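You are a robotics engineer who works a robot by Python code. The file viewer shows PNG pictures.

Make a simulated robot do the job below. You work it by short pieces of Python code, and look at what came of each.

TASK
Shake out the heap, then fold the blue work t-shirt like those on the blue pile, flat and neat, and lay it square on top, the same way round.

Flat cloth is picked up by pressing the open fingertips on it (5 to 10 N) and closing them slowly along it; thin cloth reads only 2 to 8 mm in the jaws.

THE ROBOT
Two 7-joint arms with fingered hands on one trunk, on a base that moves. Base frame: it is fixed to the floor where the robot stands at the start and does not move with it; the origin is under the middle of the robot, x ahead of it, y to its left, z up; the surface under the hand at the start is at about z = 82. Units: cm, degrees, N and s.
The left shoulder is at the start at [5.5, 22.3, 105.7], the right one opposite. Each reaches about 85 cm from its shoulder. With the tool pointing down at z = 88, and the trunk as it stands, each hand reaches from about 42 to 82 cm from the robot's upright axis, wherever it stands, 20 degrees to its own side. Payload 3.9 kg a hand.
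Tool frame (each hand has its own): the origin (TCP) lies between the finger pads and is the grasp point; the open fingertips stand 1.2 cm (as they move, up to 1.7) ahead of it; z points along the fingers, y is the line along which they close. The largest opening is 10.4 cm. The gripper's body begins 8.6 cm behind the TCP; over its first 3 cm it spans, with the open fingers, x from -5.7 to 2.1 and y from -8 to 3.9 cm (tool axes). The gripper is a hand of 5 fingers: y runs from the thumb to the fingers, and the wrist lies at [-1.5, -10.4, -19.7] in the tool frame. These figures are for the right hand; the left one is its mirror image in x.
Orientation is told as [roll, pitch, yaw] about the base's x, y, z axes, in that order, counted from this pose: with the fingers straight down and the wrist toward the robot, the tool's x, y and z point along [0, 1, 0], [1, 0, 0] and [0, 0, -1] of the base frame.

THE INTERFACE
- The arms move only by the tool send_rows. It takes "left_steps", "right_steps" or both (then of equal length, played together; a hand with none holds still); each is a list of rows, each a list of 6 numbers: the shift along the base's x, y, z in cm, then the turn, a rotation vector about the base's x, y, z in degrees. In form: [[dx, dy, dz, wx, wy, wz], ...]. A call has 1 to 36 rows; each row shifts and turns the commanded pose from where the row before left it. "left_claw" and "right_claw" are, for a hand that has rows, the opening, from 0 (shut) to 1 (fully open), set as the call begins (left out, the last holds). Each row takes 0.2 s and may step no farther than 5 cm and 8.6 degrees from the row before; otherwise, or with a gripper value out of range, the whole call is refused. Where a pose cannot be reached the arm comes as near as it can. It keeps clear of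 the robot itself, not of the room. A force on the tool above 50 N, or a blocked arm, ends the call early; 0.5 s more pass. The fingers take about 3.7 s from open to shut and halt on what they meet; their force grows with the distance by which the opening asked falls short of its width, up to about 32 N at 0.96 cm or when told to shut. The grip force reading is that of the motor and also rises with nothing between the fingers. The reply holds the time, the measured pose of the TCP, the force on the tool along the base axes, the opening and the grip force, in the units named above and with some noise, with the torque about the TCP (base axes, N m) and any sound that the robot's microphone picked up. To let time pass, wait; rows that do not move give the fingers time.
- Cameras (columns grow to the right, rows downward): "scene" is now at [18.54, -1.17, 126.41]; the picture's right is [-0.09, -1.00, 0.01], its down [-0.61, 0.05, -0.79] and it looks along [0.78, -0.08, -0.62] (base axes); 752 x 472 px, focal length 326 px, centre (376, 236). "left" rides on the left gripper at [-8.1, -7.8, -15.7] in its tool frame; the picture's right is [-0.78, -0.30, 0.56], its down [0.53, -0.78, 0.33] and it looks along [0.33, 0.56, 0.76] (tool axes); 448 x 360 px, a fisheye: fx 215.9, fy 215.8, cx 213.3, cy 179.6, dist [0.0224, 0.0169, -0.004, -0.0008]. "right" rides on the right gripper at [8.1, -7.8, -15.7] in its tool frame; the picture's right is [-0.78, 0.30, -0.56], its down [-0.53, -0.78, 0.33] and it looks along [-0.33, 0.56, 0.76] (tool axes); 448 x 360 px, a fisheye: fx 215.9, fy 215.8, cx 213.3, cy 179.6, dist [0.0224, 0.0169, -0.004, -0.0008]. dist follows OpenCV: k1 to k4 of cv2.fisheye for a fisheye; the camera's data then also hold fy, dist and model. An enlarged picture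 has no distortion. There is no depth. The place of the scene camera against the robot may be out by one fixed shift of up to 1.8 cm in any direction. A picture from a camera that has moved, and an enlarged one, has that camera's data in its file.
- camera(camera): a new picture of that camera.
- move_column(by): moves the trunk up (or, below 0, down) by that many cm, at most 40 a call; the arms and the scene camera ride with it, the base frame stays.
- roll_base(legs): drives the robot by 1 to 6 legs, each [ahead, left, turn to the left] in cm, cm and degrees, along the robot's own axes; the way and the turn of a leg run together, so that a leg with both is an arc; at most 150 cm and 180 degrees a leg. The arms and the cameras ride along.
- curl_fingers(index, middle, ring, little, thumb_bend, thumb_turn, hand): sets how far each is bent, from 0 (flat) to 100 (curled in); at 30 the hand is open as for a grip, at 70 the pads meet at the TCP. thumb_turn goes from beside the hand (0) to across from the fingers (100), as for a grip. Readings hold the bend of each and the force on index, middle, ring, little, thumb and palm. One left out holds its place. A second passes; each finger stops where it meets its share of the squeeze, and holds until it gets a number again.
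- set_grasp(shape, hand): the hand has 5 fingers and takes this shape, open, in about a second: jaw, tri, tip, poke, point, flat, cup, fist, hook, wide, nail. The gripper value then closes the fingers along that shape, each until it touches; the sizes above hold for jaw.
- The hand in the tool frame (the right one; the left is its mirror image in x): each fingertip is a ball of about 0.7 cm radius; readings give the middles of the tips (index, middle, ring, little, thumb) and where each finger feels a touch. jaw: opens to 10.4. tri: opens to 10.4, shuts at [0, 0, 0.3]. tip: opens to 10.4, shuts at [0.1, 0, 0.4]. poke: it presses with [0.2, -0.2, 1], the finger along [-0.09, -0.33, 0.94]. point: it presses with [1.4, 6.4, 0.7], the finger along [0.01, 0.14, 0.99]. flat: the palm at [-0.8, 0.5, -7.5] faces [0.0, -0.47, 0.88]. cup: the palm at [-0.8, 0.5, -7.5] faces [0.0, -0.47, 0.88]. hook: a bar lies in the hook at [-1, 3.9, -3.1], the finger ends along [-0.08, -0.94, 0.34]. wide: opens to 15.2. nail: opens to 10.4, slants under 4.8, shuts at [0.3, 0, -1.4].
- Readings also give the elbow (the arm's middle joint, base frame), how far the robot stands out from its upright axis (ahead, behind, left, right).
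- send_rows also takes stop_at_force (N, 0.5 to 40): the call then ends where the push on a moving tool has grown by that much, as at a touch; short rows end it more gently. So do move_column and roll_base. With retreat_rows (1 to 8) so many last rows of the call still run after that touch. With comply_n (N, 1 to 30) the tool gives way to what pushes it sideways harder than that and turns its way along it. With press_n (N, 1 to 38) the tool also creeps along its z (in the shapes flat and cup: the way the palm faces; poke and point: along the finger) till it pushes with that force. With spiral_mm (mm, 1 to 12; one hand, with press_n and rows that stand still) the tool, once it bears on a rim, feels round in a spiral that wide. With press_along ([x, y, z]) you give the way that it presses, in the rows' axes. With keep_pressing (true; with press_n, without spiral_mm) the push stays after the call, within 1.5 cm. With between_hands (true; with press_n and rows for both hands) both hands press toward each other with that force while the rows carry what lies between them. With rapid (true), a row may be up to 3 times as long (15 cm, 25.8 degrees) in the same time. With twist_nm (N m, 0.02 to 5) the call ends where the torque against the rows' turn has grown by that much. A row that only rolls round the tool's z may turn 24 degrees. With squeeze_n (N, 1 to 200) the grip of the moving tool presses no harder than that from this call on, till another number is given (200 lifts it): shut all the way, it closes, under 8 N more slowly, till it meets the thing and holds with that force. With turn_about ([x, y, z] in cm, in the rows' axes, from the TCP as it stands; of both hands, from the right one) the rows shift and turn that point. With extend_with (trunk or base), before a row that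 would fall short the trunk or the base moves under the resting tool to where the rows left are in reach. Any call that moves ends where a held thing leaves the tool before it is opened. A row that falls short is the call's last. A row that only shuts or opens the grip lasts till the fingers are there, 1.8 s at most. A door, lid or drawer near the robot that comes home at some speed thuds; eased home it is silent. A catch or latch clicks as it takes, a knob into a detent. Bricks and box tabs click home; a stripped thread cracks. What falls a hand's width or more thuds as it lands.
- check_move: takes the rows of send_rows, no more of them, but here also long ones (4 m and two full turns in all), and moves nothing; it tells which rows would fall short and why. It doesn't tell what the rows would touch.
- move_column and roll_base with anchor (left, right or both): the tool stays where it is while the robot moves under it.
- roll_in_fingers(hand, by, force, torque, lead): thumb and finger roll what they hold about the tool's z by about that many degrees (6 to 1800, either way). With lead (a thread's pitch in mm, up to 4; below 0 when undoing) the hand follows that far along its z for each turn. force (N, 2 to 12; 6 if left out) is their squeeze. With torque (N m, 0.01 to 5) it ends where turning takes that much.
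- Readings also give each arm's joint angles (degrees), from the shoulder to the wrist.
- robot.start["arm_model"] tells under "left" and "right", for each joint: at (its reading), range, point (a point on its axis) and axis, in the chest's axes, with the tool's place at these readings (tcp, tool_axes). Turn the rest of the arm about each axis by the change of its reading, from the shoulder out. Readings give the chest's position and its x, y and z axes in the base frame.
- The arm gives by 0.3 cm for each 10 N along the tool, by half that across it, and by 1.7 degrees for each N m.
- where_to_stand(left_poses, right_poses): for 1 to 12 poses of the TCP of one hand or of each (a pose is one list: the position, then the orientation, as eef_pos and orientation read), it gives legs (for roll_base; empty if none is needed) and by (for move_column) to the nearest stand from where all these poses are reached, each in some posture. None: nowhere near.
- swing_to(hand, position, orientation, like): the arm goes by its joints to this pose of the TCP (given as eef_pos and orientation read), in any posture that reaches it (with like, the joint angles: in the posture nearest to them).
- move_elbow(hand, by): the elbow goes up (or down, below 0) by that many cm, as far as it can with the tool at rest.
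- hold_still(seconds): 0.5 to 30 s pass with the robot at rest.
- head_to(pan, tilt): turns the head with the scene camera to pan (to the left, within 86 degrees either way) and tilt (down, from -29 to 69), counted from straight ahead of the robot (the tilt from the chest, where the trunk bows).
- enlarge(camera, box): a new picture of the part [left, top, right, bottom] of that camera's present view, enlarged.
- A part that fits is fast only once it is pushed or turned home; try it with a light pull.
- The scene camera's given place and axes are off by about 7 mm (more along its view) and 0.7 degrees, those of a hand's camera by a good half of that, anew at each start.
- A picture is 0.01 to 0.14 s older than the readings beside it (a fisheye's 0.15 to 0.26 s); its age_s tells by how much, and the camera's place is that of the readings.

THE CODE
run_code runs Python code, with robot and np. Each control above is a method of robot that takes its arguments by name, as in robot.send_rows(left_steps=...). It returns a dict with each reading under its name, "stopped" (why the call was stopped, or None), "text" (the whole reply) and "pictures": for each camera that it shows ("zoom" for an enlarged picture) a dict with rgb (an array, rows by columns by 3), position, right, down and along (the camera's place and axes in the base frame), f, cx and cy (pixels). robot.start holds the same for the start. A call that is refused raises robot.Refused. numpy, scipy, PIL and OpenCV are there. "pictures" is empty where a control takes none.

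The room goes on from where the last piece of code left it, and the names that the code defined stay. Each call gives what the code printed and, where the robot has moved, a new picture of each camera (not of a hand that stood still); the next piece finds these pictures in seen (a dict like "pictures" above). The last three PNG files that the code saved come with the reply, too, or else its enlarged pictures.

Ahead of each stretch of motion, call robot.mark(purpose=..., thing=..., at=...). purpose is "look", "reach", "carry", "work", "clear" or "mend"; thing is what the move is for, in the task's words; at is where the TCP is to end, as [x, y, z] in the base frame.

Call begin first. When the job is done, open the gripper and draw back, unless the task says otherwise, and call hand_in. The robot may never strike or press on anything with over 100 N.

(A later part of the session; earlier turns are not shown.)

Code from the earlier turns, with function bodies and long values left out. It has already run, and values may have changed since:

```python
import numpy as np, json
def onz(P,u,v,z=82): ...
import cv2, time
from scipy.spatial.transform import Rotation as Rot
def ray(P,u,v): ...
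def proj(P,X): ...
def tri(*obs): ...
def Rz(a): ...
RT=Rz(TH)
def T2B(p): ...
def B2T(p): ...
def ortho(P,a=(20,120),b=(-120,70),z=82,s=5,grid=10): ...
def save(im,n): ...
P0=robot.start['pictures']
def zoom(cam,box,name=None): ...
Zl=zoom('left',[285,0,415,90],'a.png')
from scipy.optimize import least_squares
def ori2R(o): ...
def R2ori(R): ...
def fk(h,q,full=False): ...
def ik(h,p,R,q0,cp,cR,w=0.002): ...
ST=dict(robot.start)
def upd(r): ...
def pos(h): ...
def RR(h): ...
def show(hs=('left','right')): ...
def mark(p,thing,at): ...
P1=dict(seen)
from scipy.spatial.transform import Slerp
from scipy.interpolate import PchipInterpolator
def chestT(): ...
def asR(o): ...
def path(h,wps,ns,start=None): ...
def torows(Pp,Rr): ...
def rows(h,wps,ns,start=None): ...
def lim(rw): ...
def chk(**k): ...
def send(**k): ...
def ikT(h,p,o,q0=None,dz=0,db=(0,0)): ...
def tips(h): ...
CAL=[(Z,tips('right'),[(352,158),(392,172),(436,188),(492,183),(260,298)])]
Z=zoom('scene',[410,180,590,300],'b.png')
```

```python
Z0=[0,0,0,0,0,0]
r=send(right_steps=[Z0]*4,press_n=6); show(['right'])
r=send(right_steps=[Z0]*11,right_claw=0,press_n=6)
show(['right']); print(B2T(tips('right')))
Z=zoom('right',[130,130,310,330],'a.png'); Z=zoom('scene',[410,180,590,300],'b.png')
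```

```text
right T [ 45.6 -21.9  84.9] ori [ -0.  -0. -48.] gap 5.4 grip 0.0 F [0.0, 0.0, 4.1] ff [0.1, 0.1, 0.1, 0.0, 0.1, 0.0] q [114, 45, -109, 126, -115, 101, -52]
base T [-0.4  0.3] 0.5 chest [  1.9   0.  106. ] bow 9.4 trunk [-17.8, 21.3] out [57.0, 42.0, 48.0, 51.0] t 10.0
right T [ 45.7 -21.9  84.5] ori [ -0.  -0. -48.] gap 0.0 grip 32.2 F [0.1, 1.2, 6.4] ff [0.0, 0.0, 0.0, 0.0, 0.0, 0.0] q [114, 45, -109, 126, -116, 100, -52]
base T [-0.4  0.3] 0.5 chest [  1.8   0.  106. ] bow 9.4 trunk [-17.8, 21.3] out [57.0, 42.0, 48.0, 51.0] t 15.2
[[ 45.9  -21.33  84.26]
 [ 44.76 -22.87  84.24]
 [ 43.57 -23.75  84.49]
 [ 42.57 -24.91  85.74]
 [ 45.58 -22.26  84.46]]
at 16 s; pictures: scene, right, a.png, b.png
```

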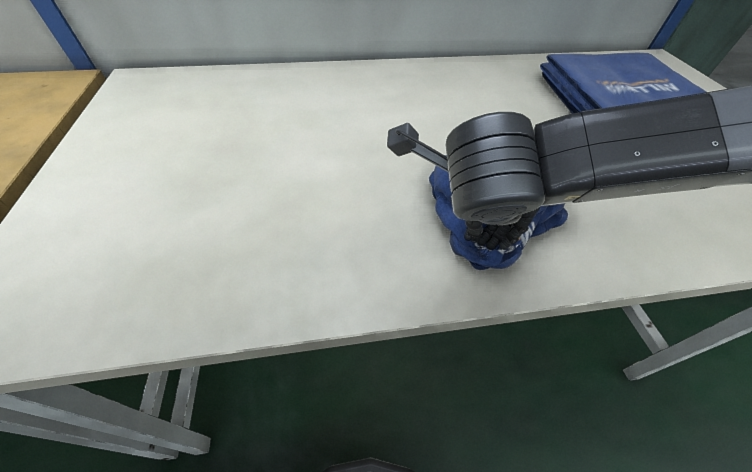

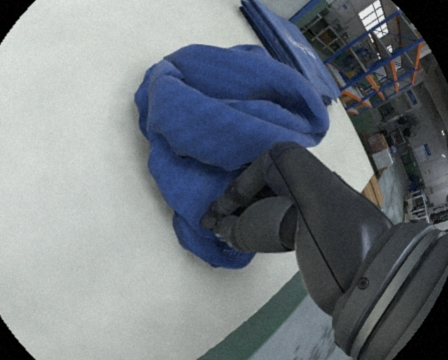

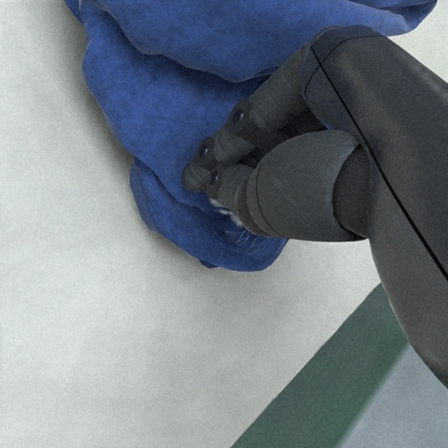

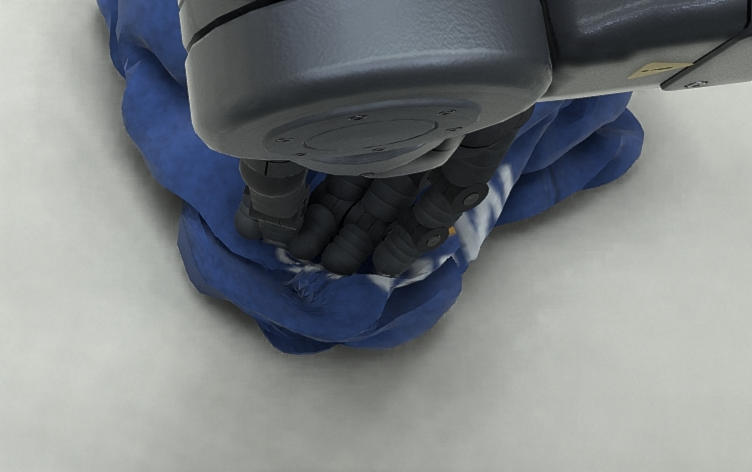

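```python
mark('work','blue work t-shirt (lift the heap)',[46,-22,93])
r=send(right_steps=rows('right',[([45.8,-22,86.5],None),([46,-22,93],None)],[2,3]))
show(['right']); print(B2T(tips('right')))
Z=zoom('right',[130,130,310,330],'a.png'); Z=zoom('scene',[410,180,590,300],'b.png')
```

```text
right T [ 45.9 -22.1  92.8] ori [ -0.  -0. -48.] gap 0.0 grip 32.1 F [0.2, 0.1, -0.1] ff [0.1, 0.0, 0.0, 0.1, 0.1, 0.0] q [126, 45, -106, 124, -104, 103, -58]
base T [-0.4  0.3] 0.5 chest [  1.9   0.  105.9] bow 9.5 trunk [-17.8, 21.3] out [58.0, 42.0, 48.0, 51.0] t 17.5
[[ 46.24 -21.54  92.5 ]
 [ 44.98 -23.08  92.56]
 [ 43.79 -23.95  92.82]
 [ 42.79 -25.11  94.07]
 [ 45.81 -22.47  92.78]]
at 18 s; pictures: scene, right, a.png, b.png
```

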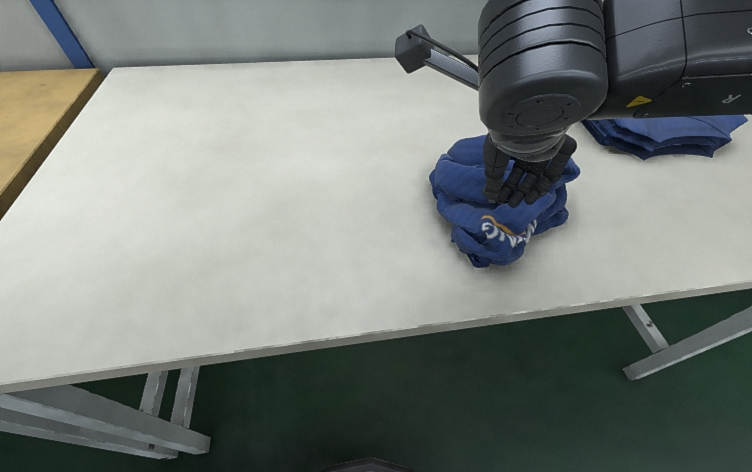

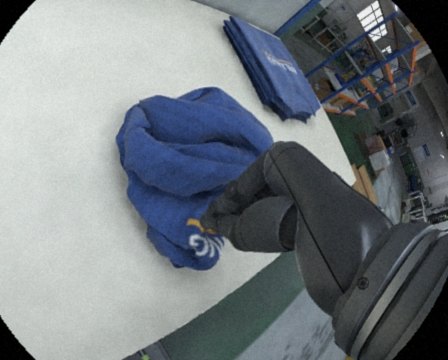

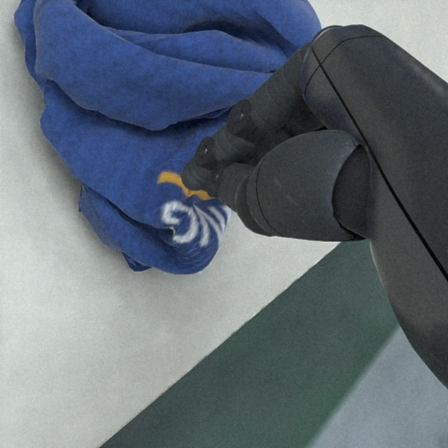

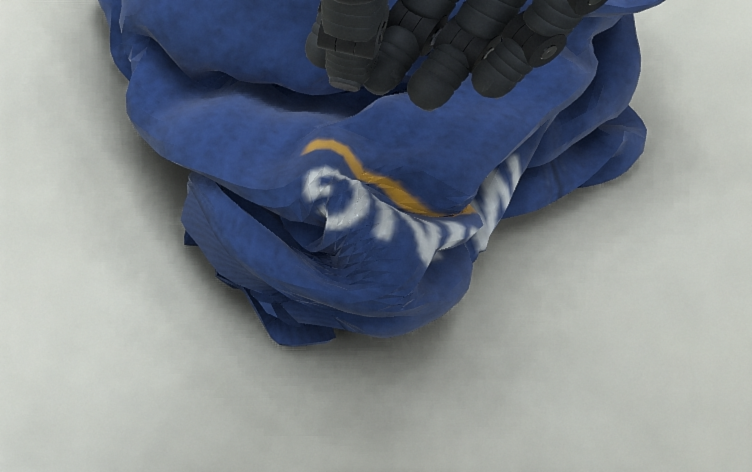

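```python
Zs=Z; Zr=zoom('right',[130,170,260,300],'a.png')
print(proj(Zs,tips('right')).round(0))
save(np.hstack([ortho(Zr,a=(35,65),b=(-40,-12),z=83.5,s=16,grid=5),ortho(Zs,a=(35,65),b=(-40,-12),z=83.5,s=16,grid=5)]),'b.png')
```

```text
[[290.  70.]
 [346.  90.]
 [386. 107.]
 [444.  99.]
 [322.  70.]]
at 18 s; pictures: a.png, b.png
```

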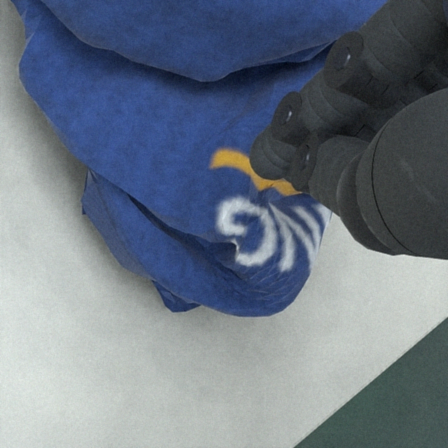

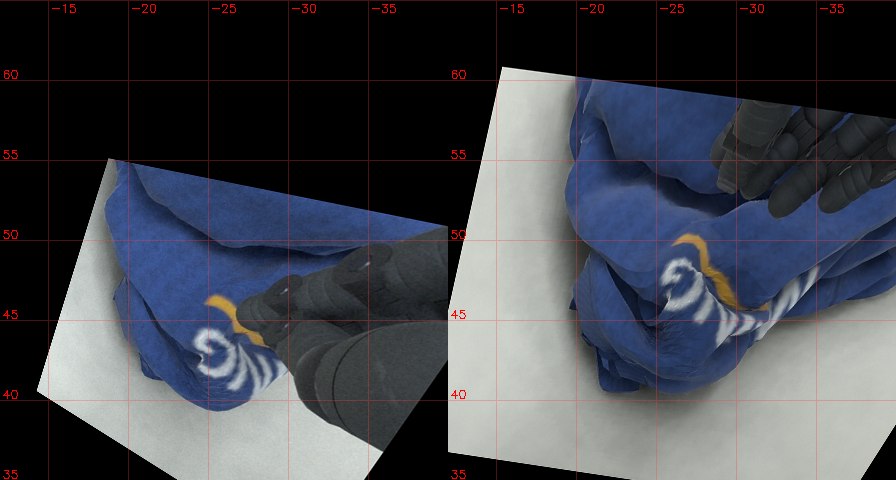

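```python
CAL.append((Zs,tips('right'),[(325,48),(385,72),(426,88),(489,80),(346,72)]))
for yw in (35,45,55):
    q,e=ikT('right',[43.2,-22.3,83.3],[0,0,yw]); print(yw,q.round(0),round(e,2))
rw=rows('right',[([43.5,-22.2,92],[0,0,35]),([43.2,-22.3,87],[0,0,50]),([43.2,-22.3,83],None)],[10,3,3]); chk(right_steps=rw)
```

```text
35 [ 116.   74. -114.  130. -108.   47. -152.] 0.0
45 [ 133.   70. -133.  126.  -95.   38. -169.] 0.03
55 [ 141.   65. -144.  128.  -97.   32. -169.] 2.42
right_steps (np.float64(2.0), np.float64(8.3), 16)
right hand would fall short: row 13 (row 13: joint 7 at its end (1 is at the shoulder); short by 1.6 cm and 4.0 degrees; another posture of the arm reaches the last pose; with extend_with the robot looks for a place from which the rows are in reach)
right fingertips at the last pose, as now bent (base frame): [[47.7, -6.1, 82.6], [49.5, -6.5, 82.5], [50.9, -7.2, 82.9], [52.4, -7.5, 84.1], [48.5, -6.7, 82.7]]
at 18 s; pictures: scene
```

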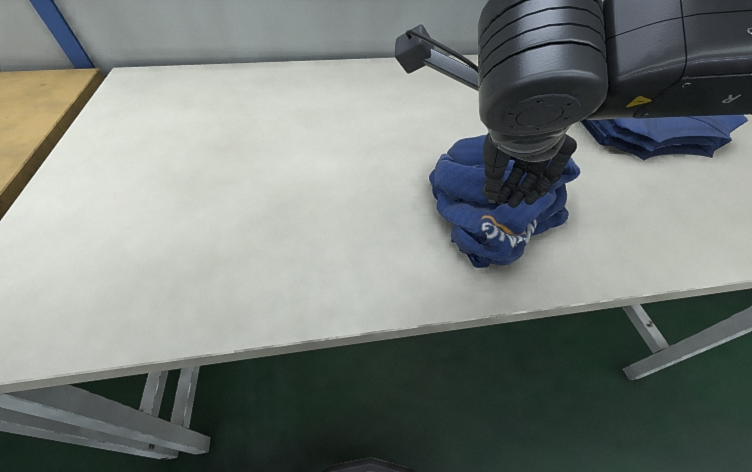

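```python
mark('mend','blue work t-shirt (collar)',[43.3,-22,83.2])
rw=rows('right',[([43.5,-22.1,93],[0,0,30]),([43.3,-22,89],[0,0,42])],[10,4]); 
r=send(right_steps=rw,right_claw=1)
r=send(right_steps=rows('right',[([43.3,-22,85],None),([43.3,-22,82],None)],[2,5]),stop_at_force=4)
show(['right']); print(B2T(tips('right')))
Z=zoom('right',[130,130,310,330],'a.png'); Z=zoom('scene',[390,180,570,300],'b.png')
```

```text
STOPPED: stopped in row 6 (right hand): the force on the tool changed by as much as was asked; the commanded pose now lies on the row's line, as far along as the tool got
right T [ 43.4 -22.   83.2] ori [ 0. -0. 42.] gap 9.66 grip 0.0 F [0.0, 0.0, 2.1] ff [0.1, 0.0, 0.0, 0.1, 0.1, 0.0] q [112, 74, -109, 127, -101, 46, -163]
base T [-0.4  0.3] 0.5 chest [  1.9  -0.1 106. ] bow 9.5 trunk [-17.8, 21.4] out [58.0, 42.0, 48.0, 60.0] t 24.3
[[ 47.39 -17.63  82.97]
 [ 48.5  -18.88  82.86]
 [ 49.5  -20.09  83.22]
 [ 50.42 -21.48  85.1 ]
 [ 38.96 -25.9   83.17]]
at 25 s; pictures: scene, right, a.png, b.png
```

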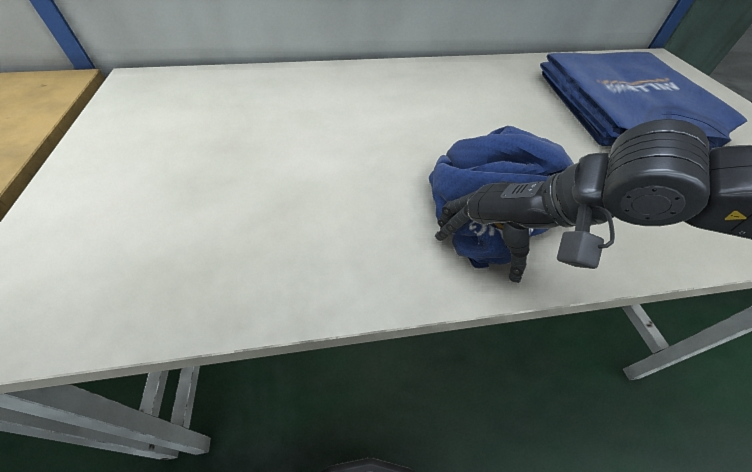

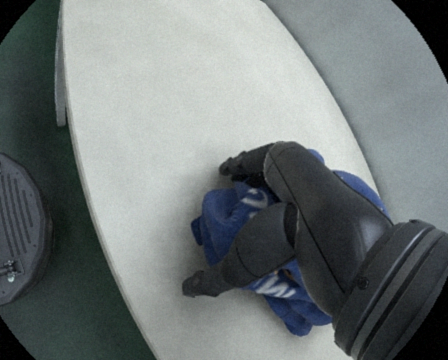

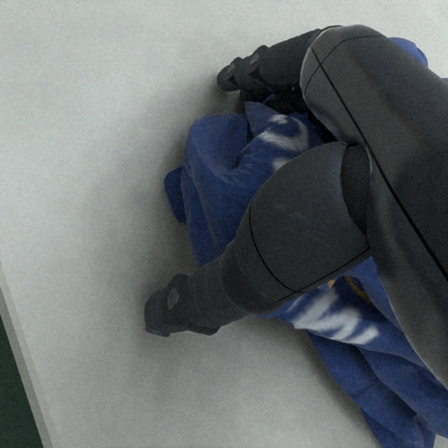

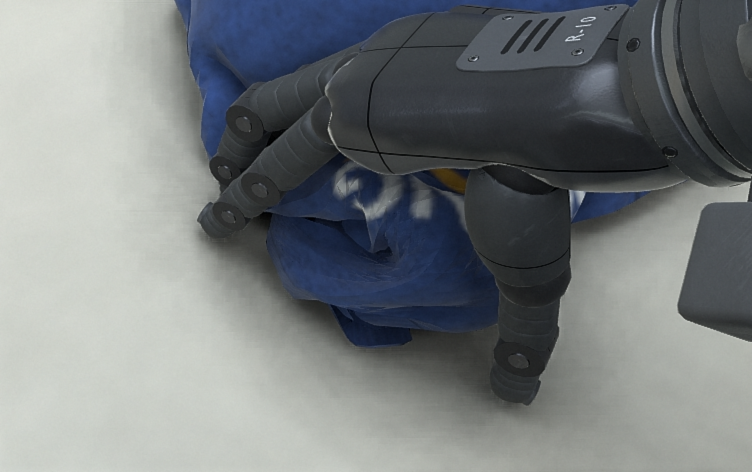

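```python
CAL.append((Z,tips('right'),[(214,221),None,None,None,(514,385)]))
r=send(right_steps=[Z0]*16,right_claw=0,press_n=4)
show(['right']); print(B2T(tips('right')))
Z=zoom('right',[130,130,310,330],'a.png'); Z=zoom('scene',[390,180,570,300],'b.png')
```

```text
right T [ 43.3 -22.   83.2] ori [ 0.  0. 42.] gap 0.07 grip 32.0 F [0.3, 0.4, 3.4] ff [0.0, 0.2, 0.0, 0.0, 0.0, 0.0] q [112, 74, -109, 127, -101, 46, -164]
base T [-0.4  0.3] 0.5 chest [  1.8  -0.  106. ] bow 9.4 trunk [-17.8, 21.4] out [58.0, 42.0, 48.0, 60.0] t 34.4
[[ 43.02 -21.55  82.86]
 [ 44.11 -22.63  82.75]
 [ 45.32 -24.    83.16]
 [ 49.08 -22.66  84.27]
 [ 42.03 -23.05  82.91]]
at 35 s; pictures: scene, right, a.png, b.png
```

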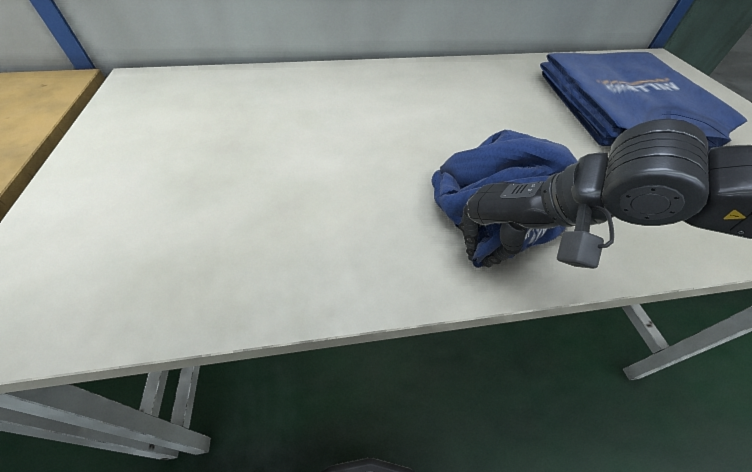

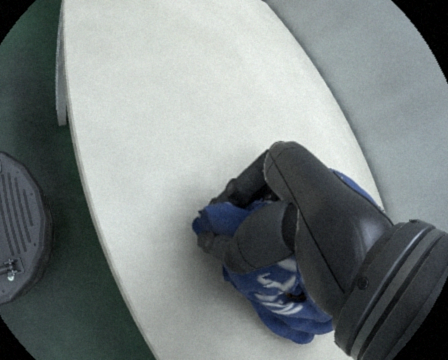

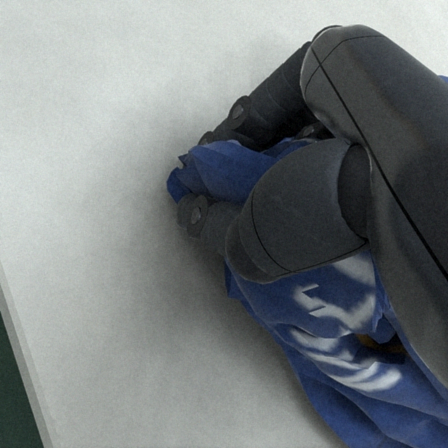

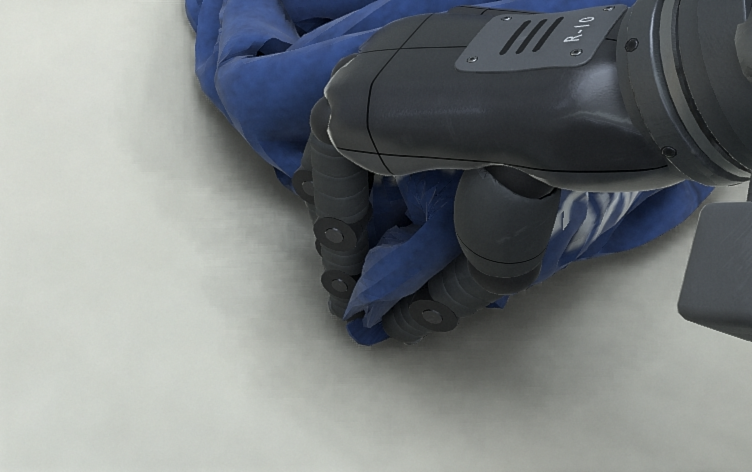

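```python
rw=rows('right',[([44,-22,88],[0,0,40]),([52,-18,112],[0,-20,25]),([58,-12,138],[0,-55,20])],[3,7,8]); chk(right_steps=rw)
mark('work','blue work t-shirt (lift the heap)',[58,-12,138])
r=send(right_steps=rw)
show(['right'])
```

```text
right_steps (np.float64(4.2), np.float64(4.4), 18)
every row is in reach
right fingertips at the last pose, as now bent (base frame): [[58.5, 8.9, 137.7], [59.6, 7.7, 137.8], [60.4, 6.1, 137.9], [62.4, 5.7, 141.7], [58.0, 7.8, 136.3]]
right T [ 58.  -12.  137.9] ori [  0. -55.  20.] gap 0.0 grip 32.1 F [0.1, -0.4, -1.3] ff [0.0, 0.0, 0.1, 0.1, 0.1, 0.0] q [144, 42, -84, 90, -114, 50, -132]
base T [-0.4  0.3] 0.5 chest [  1.9  -0.  106. ] bow 9.5 trunk [-17.8, 21.4] out [62.0, 42.0, 48.0, 50.0] t 39.1
at 39 s; pictures: scene, right
```

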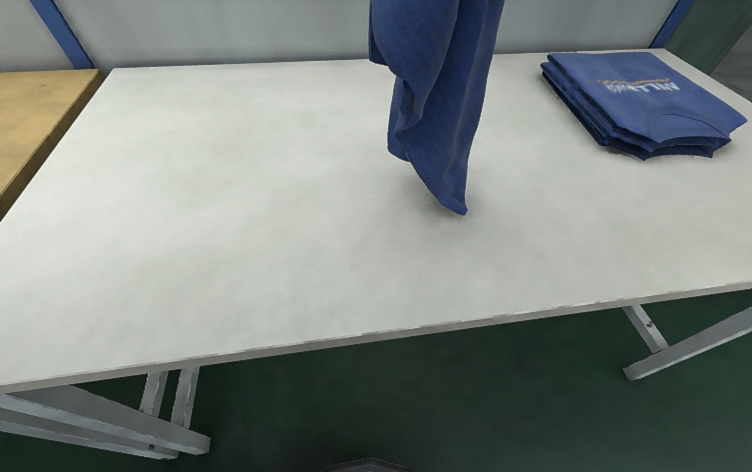

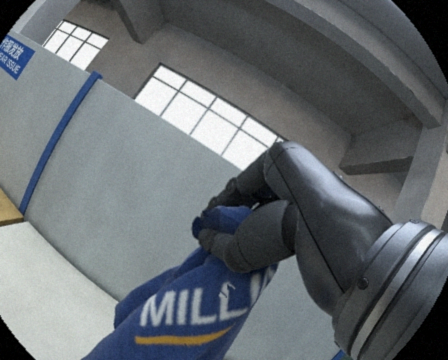

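```python
mark('work','blue work t-shirt (shake out)',[58,-12,152])
upd(robot.move_column(by=14)); show()
def V(x,y,z): return list(map(float,T2B([x,y,z])))+[0,0,0]
sh=[V(0,0,7),Z0,V(0,0,-9),Z0,V(0,0,9),Z0,V(0,0,-9),Z0,V(0,0,2)]
print(robot.check_move(right_steps=sh)['text'])
r=send(right_steps=sh,rapid=True)
upd(robot.head_to(pan=-12,tilt=20)); show()
robot.camera(camera='left')
```

```text
left T [ 49.8  15.6 130.6] ori [0. 0. 1.] gap 10.36 grip 0.0 F [0.3, 0.2, 0.0] ff [0.0, 0.1, 0.1, 0.0, 0.1, 0.0] q [108, 29, -55, 87, 69, -112, 48]
right T [ 58.1 -11.9 151.7] ori [  0. -55.  20.] gap 0.0 grip 32.1 F [0.2, -0.4, -1.2] ff [0.1, 0.0, 0.0, 0.0, 0.0, 0.1] q [123, 37, -70, 84, -120, 52, -139]
base T [-0.4  0.3] 0.5 chest [ -2.1  -0.1 120.3] bow 1.4 trunk [-31.8, 7.4] out [62.0, 36.0, 45.0, 48.0] t 41.7
every row is in reach
right fingertips at the last pose, as now bent (base frame): [[58.6, 8.9, 151.9], [59.8, 7.6, 151.8], [60.3, 6.1, 151.9], [62.3, 5.7, 155.8], [58.0, 7.8, 150.5]]
left T [ 49.7  15.6 130.7] ori [0. 0. 1.] gap 10.36 grip 0.0 F [0.2, 0.4, 0.1] ff [0.0, 0.1, 0.0, 0.0, 0.0, 0.0] q [108, 29, -55, 87, 69, -112, 48]
right T [ 58.  -12.  151.8] ori [ -0. -55.  20.] gap 0.0 grip 32.5 F [0.1, -0.4, -1.3] ff [0.0, 0.0, 0.0, 0.1, 0.1, 0.1] q [123, 37, -71, 84, -119, 52, -139]
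base T [-0.4  0.3] 0.5 chest [ -2.2  -0.1 120.3] bow 1.3 trunk [-31.8, 7.4] out [62.0, 36.0, 45.0, 48.0] t 45.6
at 46 s; pictures: scene, right, left
```

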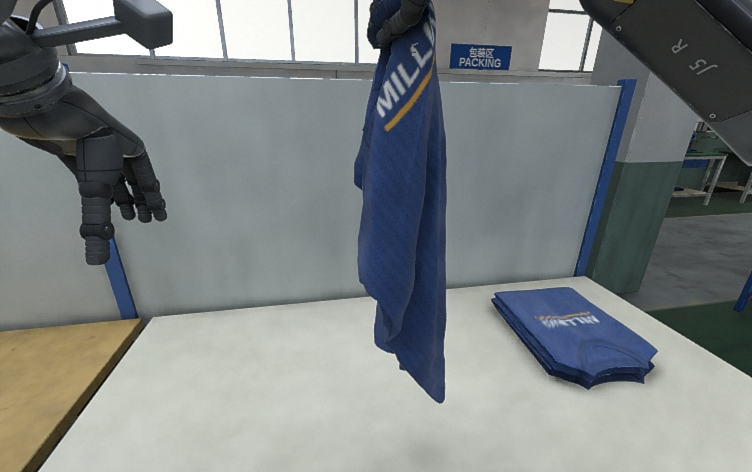

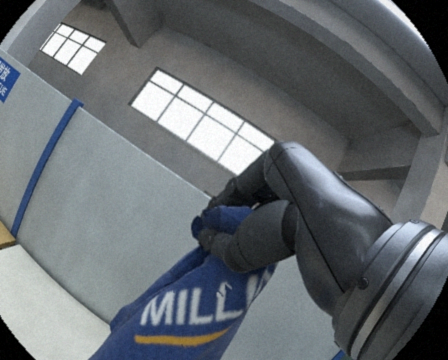

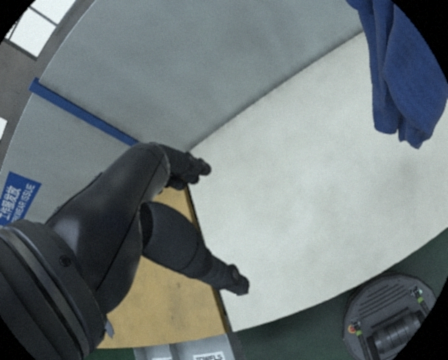

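```python
Za=zoom('scene',[250,0,560,200],'a.png'); Zb=zoom('scene',[250,190,580,410],'b.png'); Zc=zoom('left',[310,0,448,160],'c.png')
```

```text
at 46 s; pictures: a.png, b.png, c.png
```

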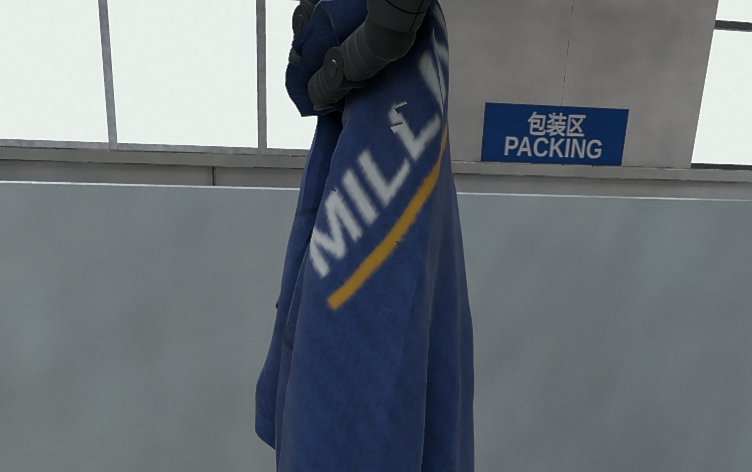

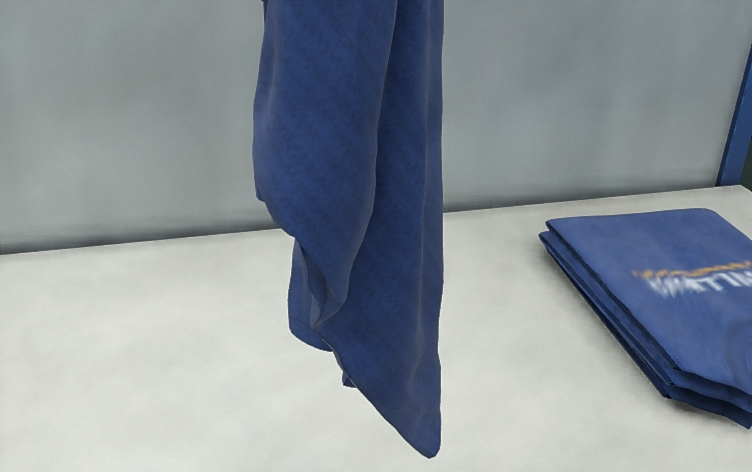

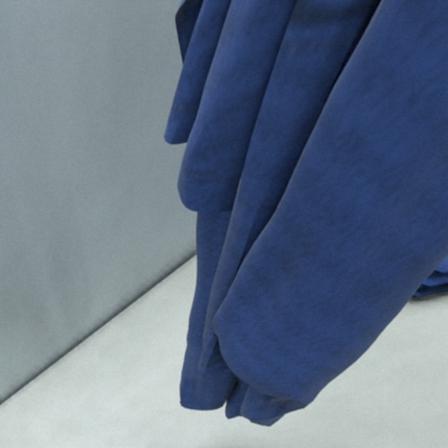

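```python
Zd=zoom('scene',[40,150,220,275],'a.png')
print(proj(Zd,tips('left')).round(0))
for n,s,r in [('sleeve?',(Za,262,440),(Zc,190,205)),('low',(Zb,432,457),(Zc,270,422)),('low2',(Zb,345,385),(Zc,232,415)),('low3',(Zb,300,340),(Zc,195,405))]:
    X,e=tri(s,r); print(n,B2T(X).round(1),e)
def fromzx(z,x):
    z=np.array(z,float); z/=np.linalg.norm(z); x=np.array(x,float); x-=z*(x@z); x/=np.linalg.norm(x); return np.array([x,np.cross(z,x),z]).T
for p,z in [([62,8,130],[0,-1,0]),([70,8,130],[-.3,-1,0]),([66,8,130],[0,-1,-.4]),([62,-6,130],[0,-1,0])]:
    R=fromzx(z,[0,0,-1]); q,e=ikT('left',p,R); print(p,z,q.round(0),round(e,2),R2ori(R))
```

```text
[[543. 284.]
 [490. 290.]
 [430. 278.]
 [358. 229.]
 [350. 433.]]
sleeve? [ 60.9  -9.  132.9] [0.41, 0.41]
low [ 55.  -23.8  91.9] [0.22, 0.22]
low2 [ 56.1 -16.2 100.8] [0.27, 0.27]
low3 [ 59.6 -13.1 103.2] [0.33, 0.33]
[62, 8, 130] [0, -1, 0] [ 64.  20. -17.  79.  81. -56.  60.] 0.0 [-90.   0.   0.]
[70, 8, 130] [-0.3, -1, 0] [ 95.   8. -29.   7. 116. -72.  11.] 1.38 [-90.    0.  -16.7]
[66, 8, 130] [0, -1, -0.4] [ 83.  20. -31.  60.  81. -65.  49.] 0.0 [-68.2   0.    0. ]
[62, -6, 130] [0, -1, 0] [ 68.   7. -27.  78.  65. -46.  72.] 0.0 [-90.   0.   0.]
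at 46 s; pictures: a.png
```

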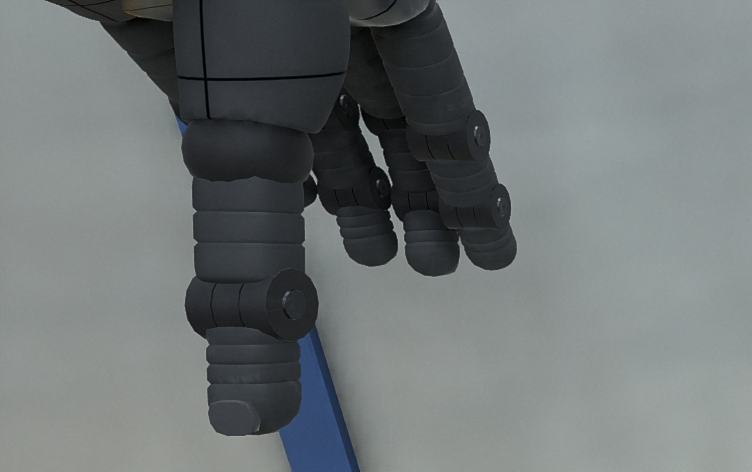

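```python
CAL.append((Zd,tips('left'),[(489,246),(431,251),(371,241),None,(254,405)]))
# head frames of the full views belonging to each zoom
def headframe(P):
    return np.array([P['right'],P['down'],P['along']]).T
print(CAL[0][0]['along'],P1['scene']['along'],CAL[0][0]['cx'],CAL[0][0]['cy'])
```

```text
[ 0.62  0.09 -0.78] [ 0.62  0.09 -0.78] -111.7 298.9
at 46 s; pictures: none, as the robot has not moved
```

```python
from scipy.ndimage import map_coordinates
def corr(P,c):
    F=headframe(P); Q=dict(P); Q['position']=np.array(P['position'])+F@c[:3]
    F2=F@Rot.from_rotvec(np.radians(c[3:6])).as_matrix(); Q['right'],Q['down'],Q['along']=F2.T; return Q
P2=dict(seen)
views=[('scene',P0['scene']),('scene',P1['scene']),('scene',P2['scene']),('left',P0['left']),('left',P1['left']),('left',P2['left']),('right',P0['right']),('right',P1['right'])]
x0=np.zeros(18+5); x0[18:]=[33.7,110,48.5,-107,0]; x0[2]=1.5
CI={'scene':0,'left':6,'right':12}
def edgepts(x):
    an,af,bl,br=x[18:22]; L=[]
    for b in np.arange(br+4,bl-3,4): L+= [(0,[an,b,82.1],[-1,0,0]),(1,[af,b,82.1],[1,0,0])]
    for a in np.arange(an+4,af-3,4): L+= [(2,[a,bl,82.1],[0,1,0]),(3,[a,br,82.1],[0,-1,0])]
    return L
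def collect(x,W=7):
    O=[]
    for cam,P in views:
        Q=corr(P,x[CI[cam]:CI[cam]+6]); g=P['rgb'].astype(float).mean(2); H,Wd=g.shape
        for e,p,n in edgepts(x):
            u=proj(Q,T2B(p)); u2=proj(Q,T2B(np.array(p)+n)); t=np.array([n[1],-n[0],0]); tv=proj(Q,T2B(p+t))-u
            if not(12<u[0]<Wd-12 and 12<u[1]<H-12): continue
            nn=np.array([tv[1],-tv[0]])/np.linalg.norm(tv); nn*=np.sign(nn@(u2-u))
            s=np.arange(-W,W+.01,.25); pr=map_coordinates(g,[(u[1]+s*nn[1])-.5,(u[0]+s*nn[0])-.5],order=1)
            top=pr[:4].mean()
            if top<150 or pr.min()>top-30: continue
            i=np.argmax(pr<top-22)
            if i<4: continue
            O.append((cam,P,e,u+s[i]*nn))
    return O
def res(x,O):
    r=[]; Rr=Rz(np.radians(x[22]))
    for cam,P,e,u in O:
        Q=corr(P,x[CI[cam]:CI[cam]+6]); X=B2T(onz(Q,*u,82.1))@Rr; d=np.linalg.norm(T2B(X)-Q['position'])
        r.append((X[0 if e<2 else 1]-x[18+e])/(0.008*d)*0.5)
    for P,T,U in CAL:
        pr=proj(corr(P,x[:6]),T)
        for a,b in zip(pr,U):
            if b is not None: r+=list((a-b)/4)
    r+=list(x[:3]/1.5)+list(x[3:6]/0.6)+list(x[6:18]/0.3)
    return np.array(r)
x=x0.copy()
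for W in (9,6,5):
    O=collect(x,W); s=least_squares(res,x,args=(O,),loss='soft_l1',f_scale=0.7,max_nfev=12); x=s.x; print(len(O),x[:6],x[6:12],x[12:18],x[18:],np.median(np.abs(s.fun)))
XC=x
for P,T,U in CAL: print([None if b is None else (a-b).round(0) for a,b in zip(proj(corr(P,x[:6]),T),U)])
```

```text
395 [ 0.25  0.48  2.86 -0.03 -0.37 -0.8 ] [-0.11  0.05 -0.31 -0.01 -0.15 -0.26] [ 0.   -0.1  -0.02  0.1  -0.07  0.1 ] [  34.06  109.46   47.66 -106.51    0.15] 0.1336188960600329
402 [ 0.23  0.48  2.87 -0.04 -0.34 -0.83] [-0.1   0.05 -0.29  0.01 -0.11 -0.28] [ 0.04 -0.11  0.01  0.04 -0.08  0.16] [  34.06  109.54   47.6  -106.64    0.14] 0.13120958859946574
407 [ 0.18  0.48  2.86 -0.04 -0.29 -0.8 ] [-0.1   0.04 -0.29  0.03 -0.1  -0.28] [-0.   -0.1  -0.04  0.13 -0.07  0.11] [  34.06  109.65   47.59 -106.71    0.15] 0.12607626673698638
[array([-3., -5.]), array([-1.,  4.]), array([-1., -4.]), array([ 1., -5.]), array([  4., -21.])]
[array([-4.,  1.]), array([-4., -0.]), array([-1.,  2.]), array([0., 2.]), array([ 10., -22.])]
[array([ 4., -3.]), None, None, None, array([-4., -8.])]
[array([2., 7.]), array([3., 8.]), array([-1.,  5.]), None, array([-0.,  2.])]
at 46 s; pictures: none, as the robot has not moved
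```

```python
def C(P,cam):
    if P.get('corr'): return P
    Q=corr(P,XC[CI[cam]:CI[cam]+6]); Q['corr']=True; return Q
def zoom(cam,box,name=None):
    P=robot.enlarge(camera=cam,box=[int(x) for x in box])['pictures']['zoom']
    if name: save(P['rgb'],name)
    return C(P,cam)
def cam(c): return C(robot.camera(camera=c)['pictures'][c],c)
for n,s,r in [('sleeve?',(Za,262,440),(Zc,190,205)),('low',(Zb,432,457),(Zc,270,422)),('low2',(Zb,345,385),(Zc,232,415)),('low3',(Zb,300,340),(Zc,195,405))]:
    X,e=tri((C(s[0],'scene'),*s[1:]),(C(r[0],'left'),*r[1:])); print(n,B2T(X).round(1),e)
Zp=zoom('scene',[480,275,670,395],'a.png')
kw=dict(a=(50,105),b=(-95,-45),z=88,s=8,grid=5)
save(np.hstack([ortho(Zp,**kw),ortho(C(P0['right'],'right'),**kw),ortho(C(Zl,'left'),**kw)]),'b.png')
```

```text
sleeve? [ 61.7  -9.4 132.2] [0.12, 0.12]
low [ 54.8 -23.2  93.6] [0.35, 0.35]
low2 [ 56.1 -16.1 101.7] [0.15, 0.15]
low3 [ 59.6 -13.1 103.6] [0.22, 0.22]
at 46 s; pictures: a.png, b.png
```

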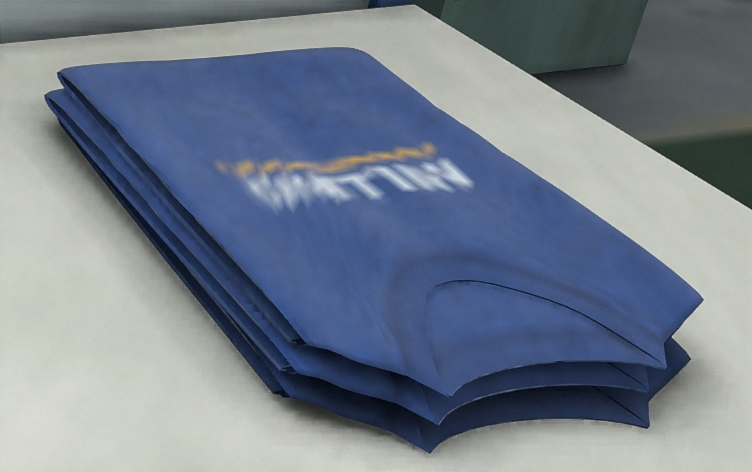

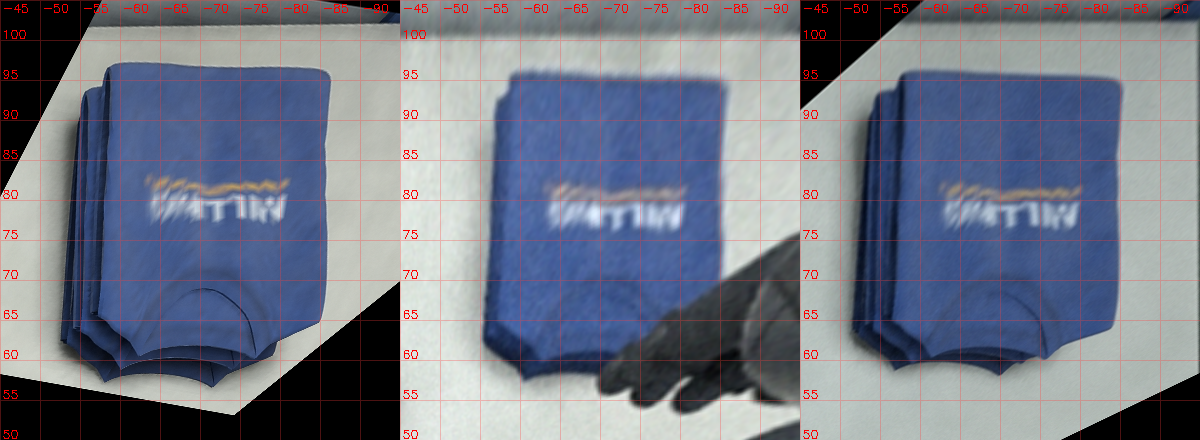

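```python
rw=rows('left',[([63,6,135],[-85,0,0])],[12]); chk(left_steps=rw)
mark('reach','blue work t-shirt (sleeve)',[63,6,135])
r=send(left_steps=rw); show()
Zl1=zoom('left',[200,40,448,340],'a.png')
```

```text
left_steps (np.float64(1.4), np.float64(7.1), 12)
every row is in reach
left fingertips at the last pose, as now bent (base frame): [[62.7, 28.3, 135.7], [62.8, 28.4, 134.0], [62.7, 28.9, 132.3], [61.8, 30.7, 131.0], [51.7, 24.5, 135.1]]
left T [ 62.8   6.  135.1] ori [-85.   0.   0.] gap 10.36 grip 0.2 F [0.7, -0.2, 0.5] ff [0.1, 0.1, 0.0, 0.0, 0.1, 0.1] q [79, 24, -31, 73, 86, -53, 65]
right T [ 58.  -12.  151.8] ori [ -0. -55.  20.] gap 0.0 grip 32.2 F [0.1, -0.4, -1.2] ff [0.0, 0.0, 0.1, 0.1, 0.0, 0.1] q [123, 37, -71, 84, -119, 53, -140]
base T [-0.4  0.3] 0.5 chest [ -2.1  -0.  120.2] bow 1.4 trunk [-31.8, 7.4] out [70.0, 36.0, 42.0, 48.0] t 49.5
at 50 s; pictures: scene, left, a.png
```

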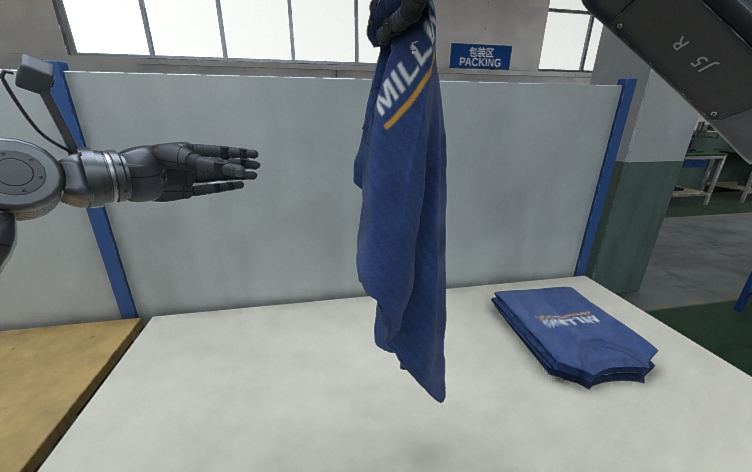

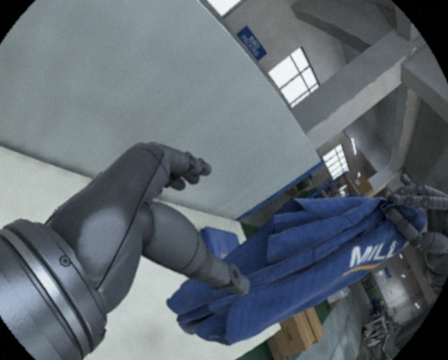

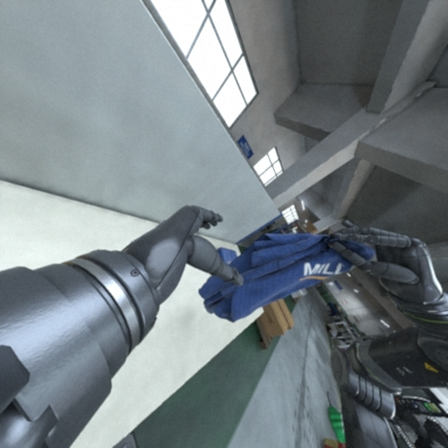

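```python
def upright(P,target,f,size=(700,800),gamma=0.7):
    o=np.array(P['position']); al=T2B(target)-o; al/=np.linalg.norm(al); rt=np.cross(al,[0,0,1]); rt/=np.linalg.norm(rt); dn=np.cross(al,rt)
    W,H=size; U,Vv=np.meshgrid(np.arange(W)+.5,np.arange(H)+.5)
    X=o+50*(al+((U-W/2)/f)[...,None]*rt+((Vv-H/2)/f)[...,None]*dn)
    uv=np.clip(proj(P,X),-1e4,1e4).astype(np.float32)
    im=cv2.remap(np.ascontiguousarray(P['rgb']),uv[...,0]-.5,uv[...,1]-.5,cv2.INTER_CUBIC)
    return dict(rgb=gam(im,gamma),position=o,right=rt,down=dn,along=al,f=f,cx=W/2,cy=H/2,corr=True)
def gam(im,g=0.7): return (255*(im/255.)**g).astype(np.uint8)
def zoomat(c,X,half,name=None,g=0.7):
    P=cam(c); u=proj(P,T2B(X)); H,W=P['rgb'].shape[:2]
    hx=half*(752/472 if c=='scene' else 1)
    x0=np.clip(u[0]-hx,0,W-2*hx); y0=np.clip(u[1]-half,0,H-2*half)
    Z=zoom(c,[x0,y0,x0+2*hx,y0+2*half])
    if name: save(gam(Z['rgb'],g),name)
    return Z
Zl1=zoom('left',[255,155,395,295]); U1=upright(Zl1,[60,-12,138],900); save(U1['rgb'],'a.png')
Zs1=zoomat('scene',[60,-10,140],70,'b.png')
```

```text
at 50 s; pictures: a.png, b.png
```

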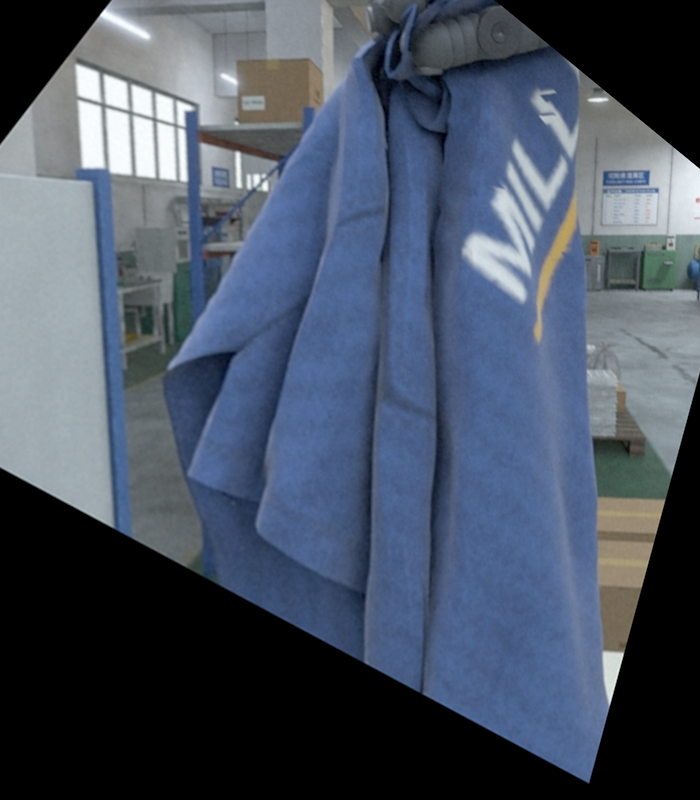

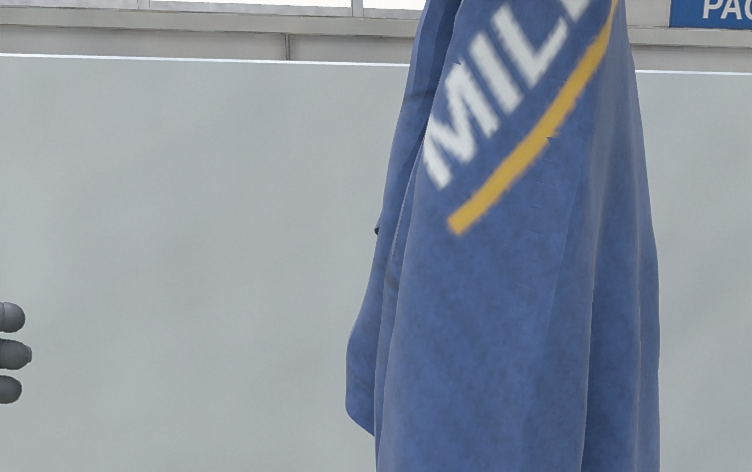

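```python
Zl2=zoom('left',[160,200,320,355]); U2=upright(Zl2,[58,-14,116],900); save(U2['rgb'],'a.png')
Zl3=zoom('left',[320,175,410,265]); U3=upright(Zl3,[58,-12,147],1500); save(U3['rgb'],'b.png')
Zs2=zoomat('scene',[58,-12,118],70,'c.png')
```

```text
at 50 s; pictures: a.png, b.png, c.png
```

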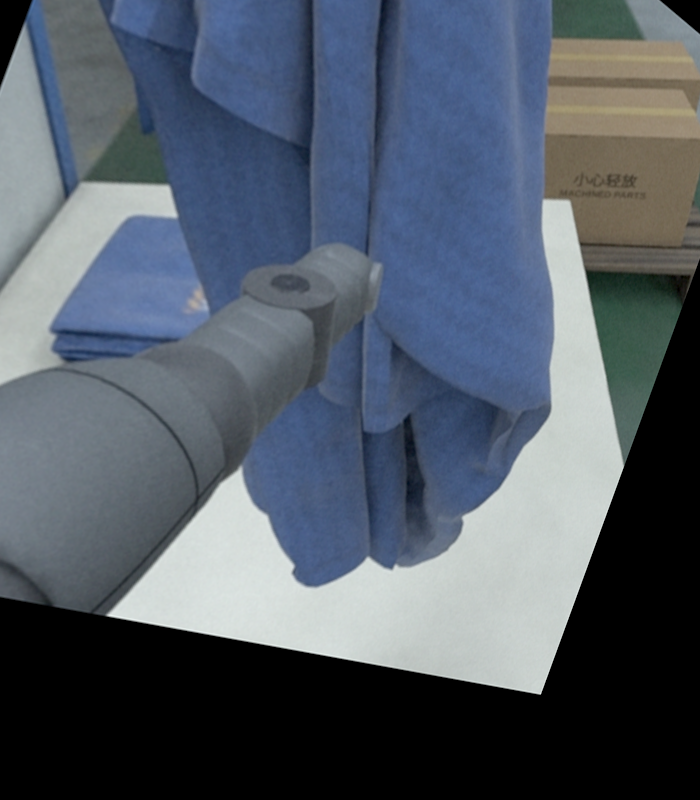

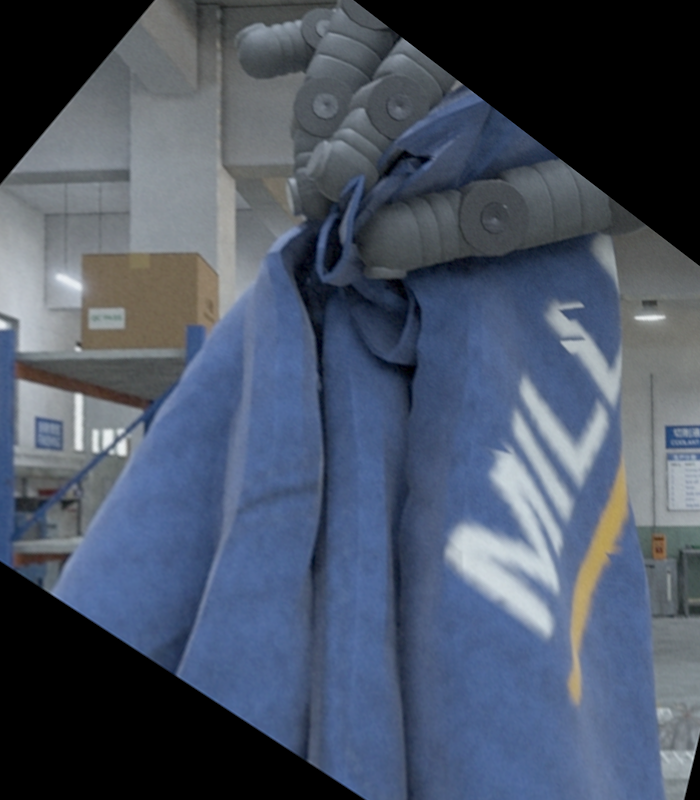

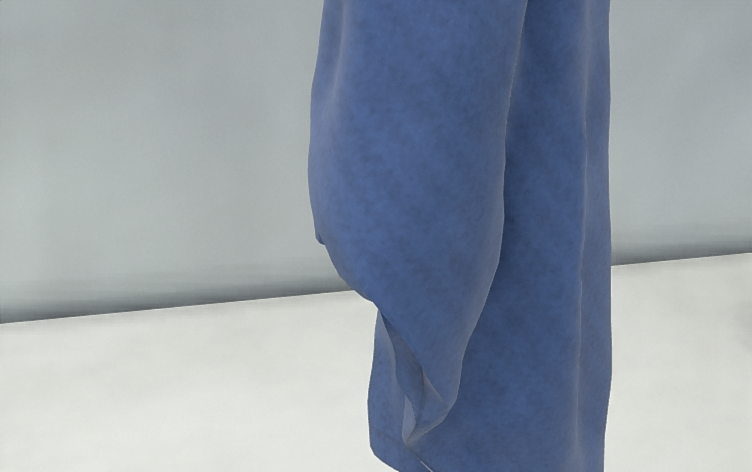

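```python
Zs3=zoomat('scene',[60,-11,145],40,'a.png',0.6)
def epi(Pa,u,v,Pb,im,col=(255,0,0),d=(15,60),lab=None):
    o,dd=ray(Pa,u,v); pts=proj(Pb,o+np.outer(np.linspace(*d,40),dd)).astype(np.int32); cv2.polylines(im,[pts],False,col,1)
    if lab:
        for p in pts:
            if 20<p[0]<im.shape[1]-30 and 10<p[1]<im.shape[0]-10: cv2.putText(im,lab,(int(p[0]),int(p[1])),0,.5,col,1); break
im=gam(Zs3['rgb'],0.6).copy()
for l,p in dict(crease=(U3,318,487),seamL=(U3,240,512),tip=(U1,168,372),Ml=(U1,385,398),Mr=(U1,435,417),M=(U3,447,555)).items(): epi(*p,Zs3,im,lab=l)
save(im,'b.png')
```

```text
at 50 s; pictures: a.png, b.png
```

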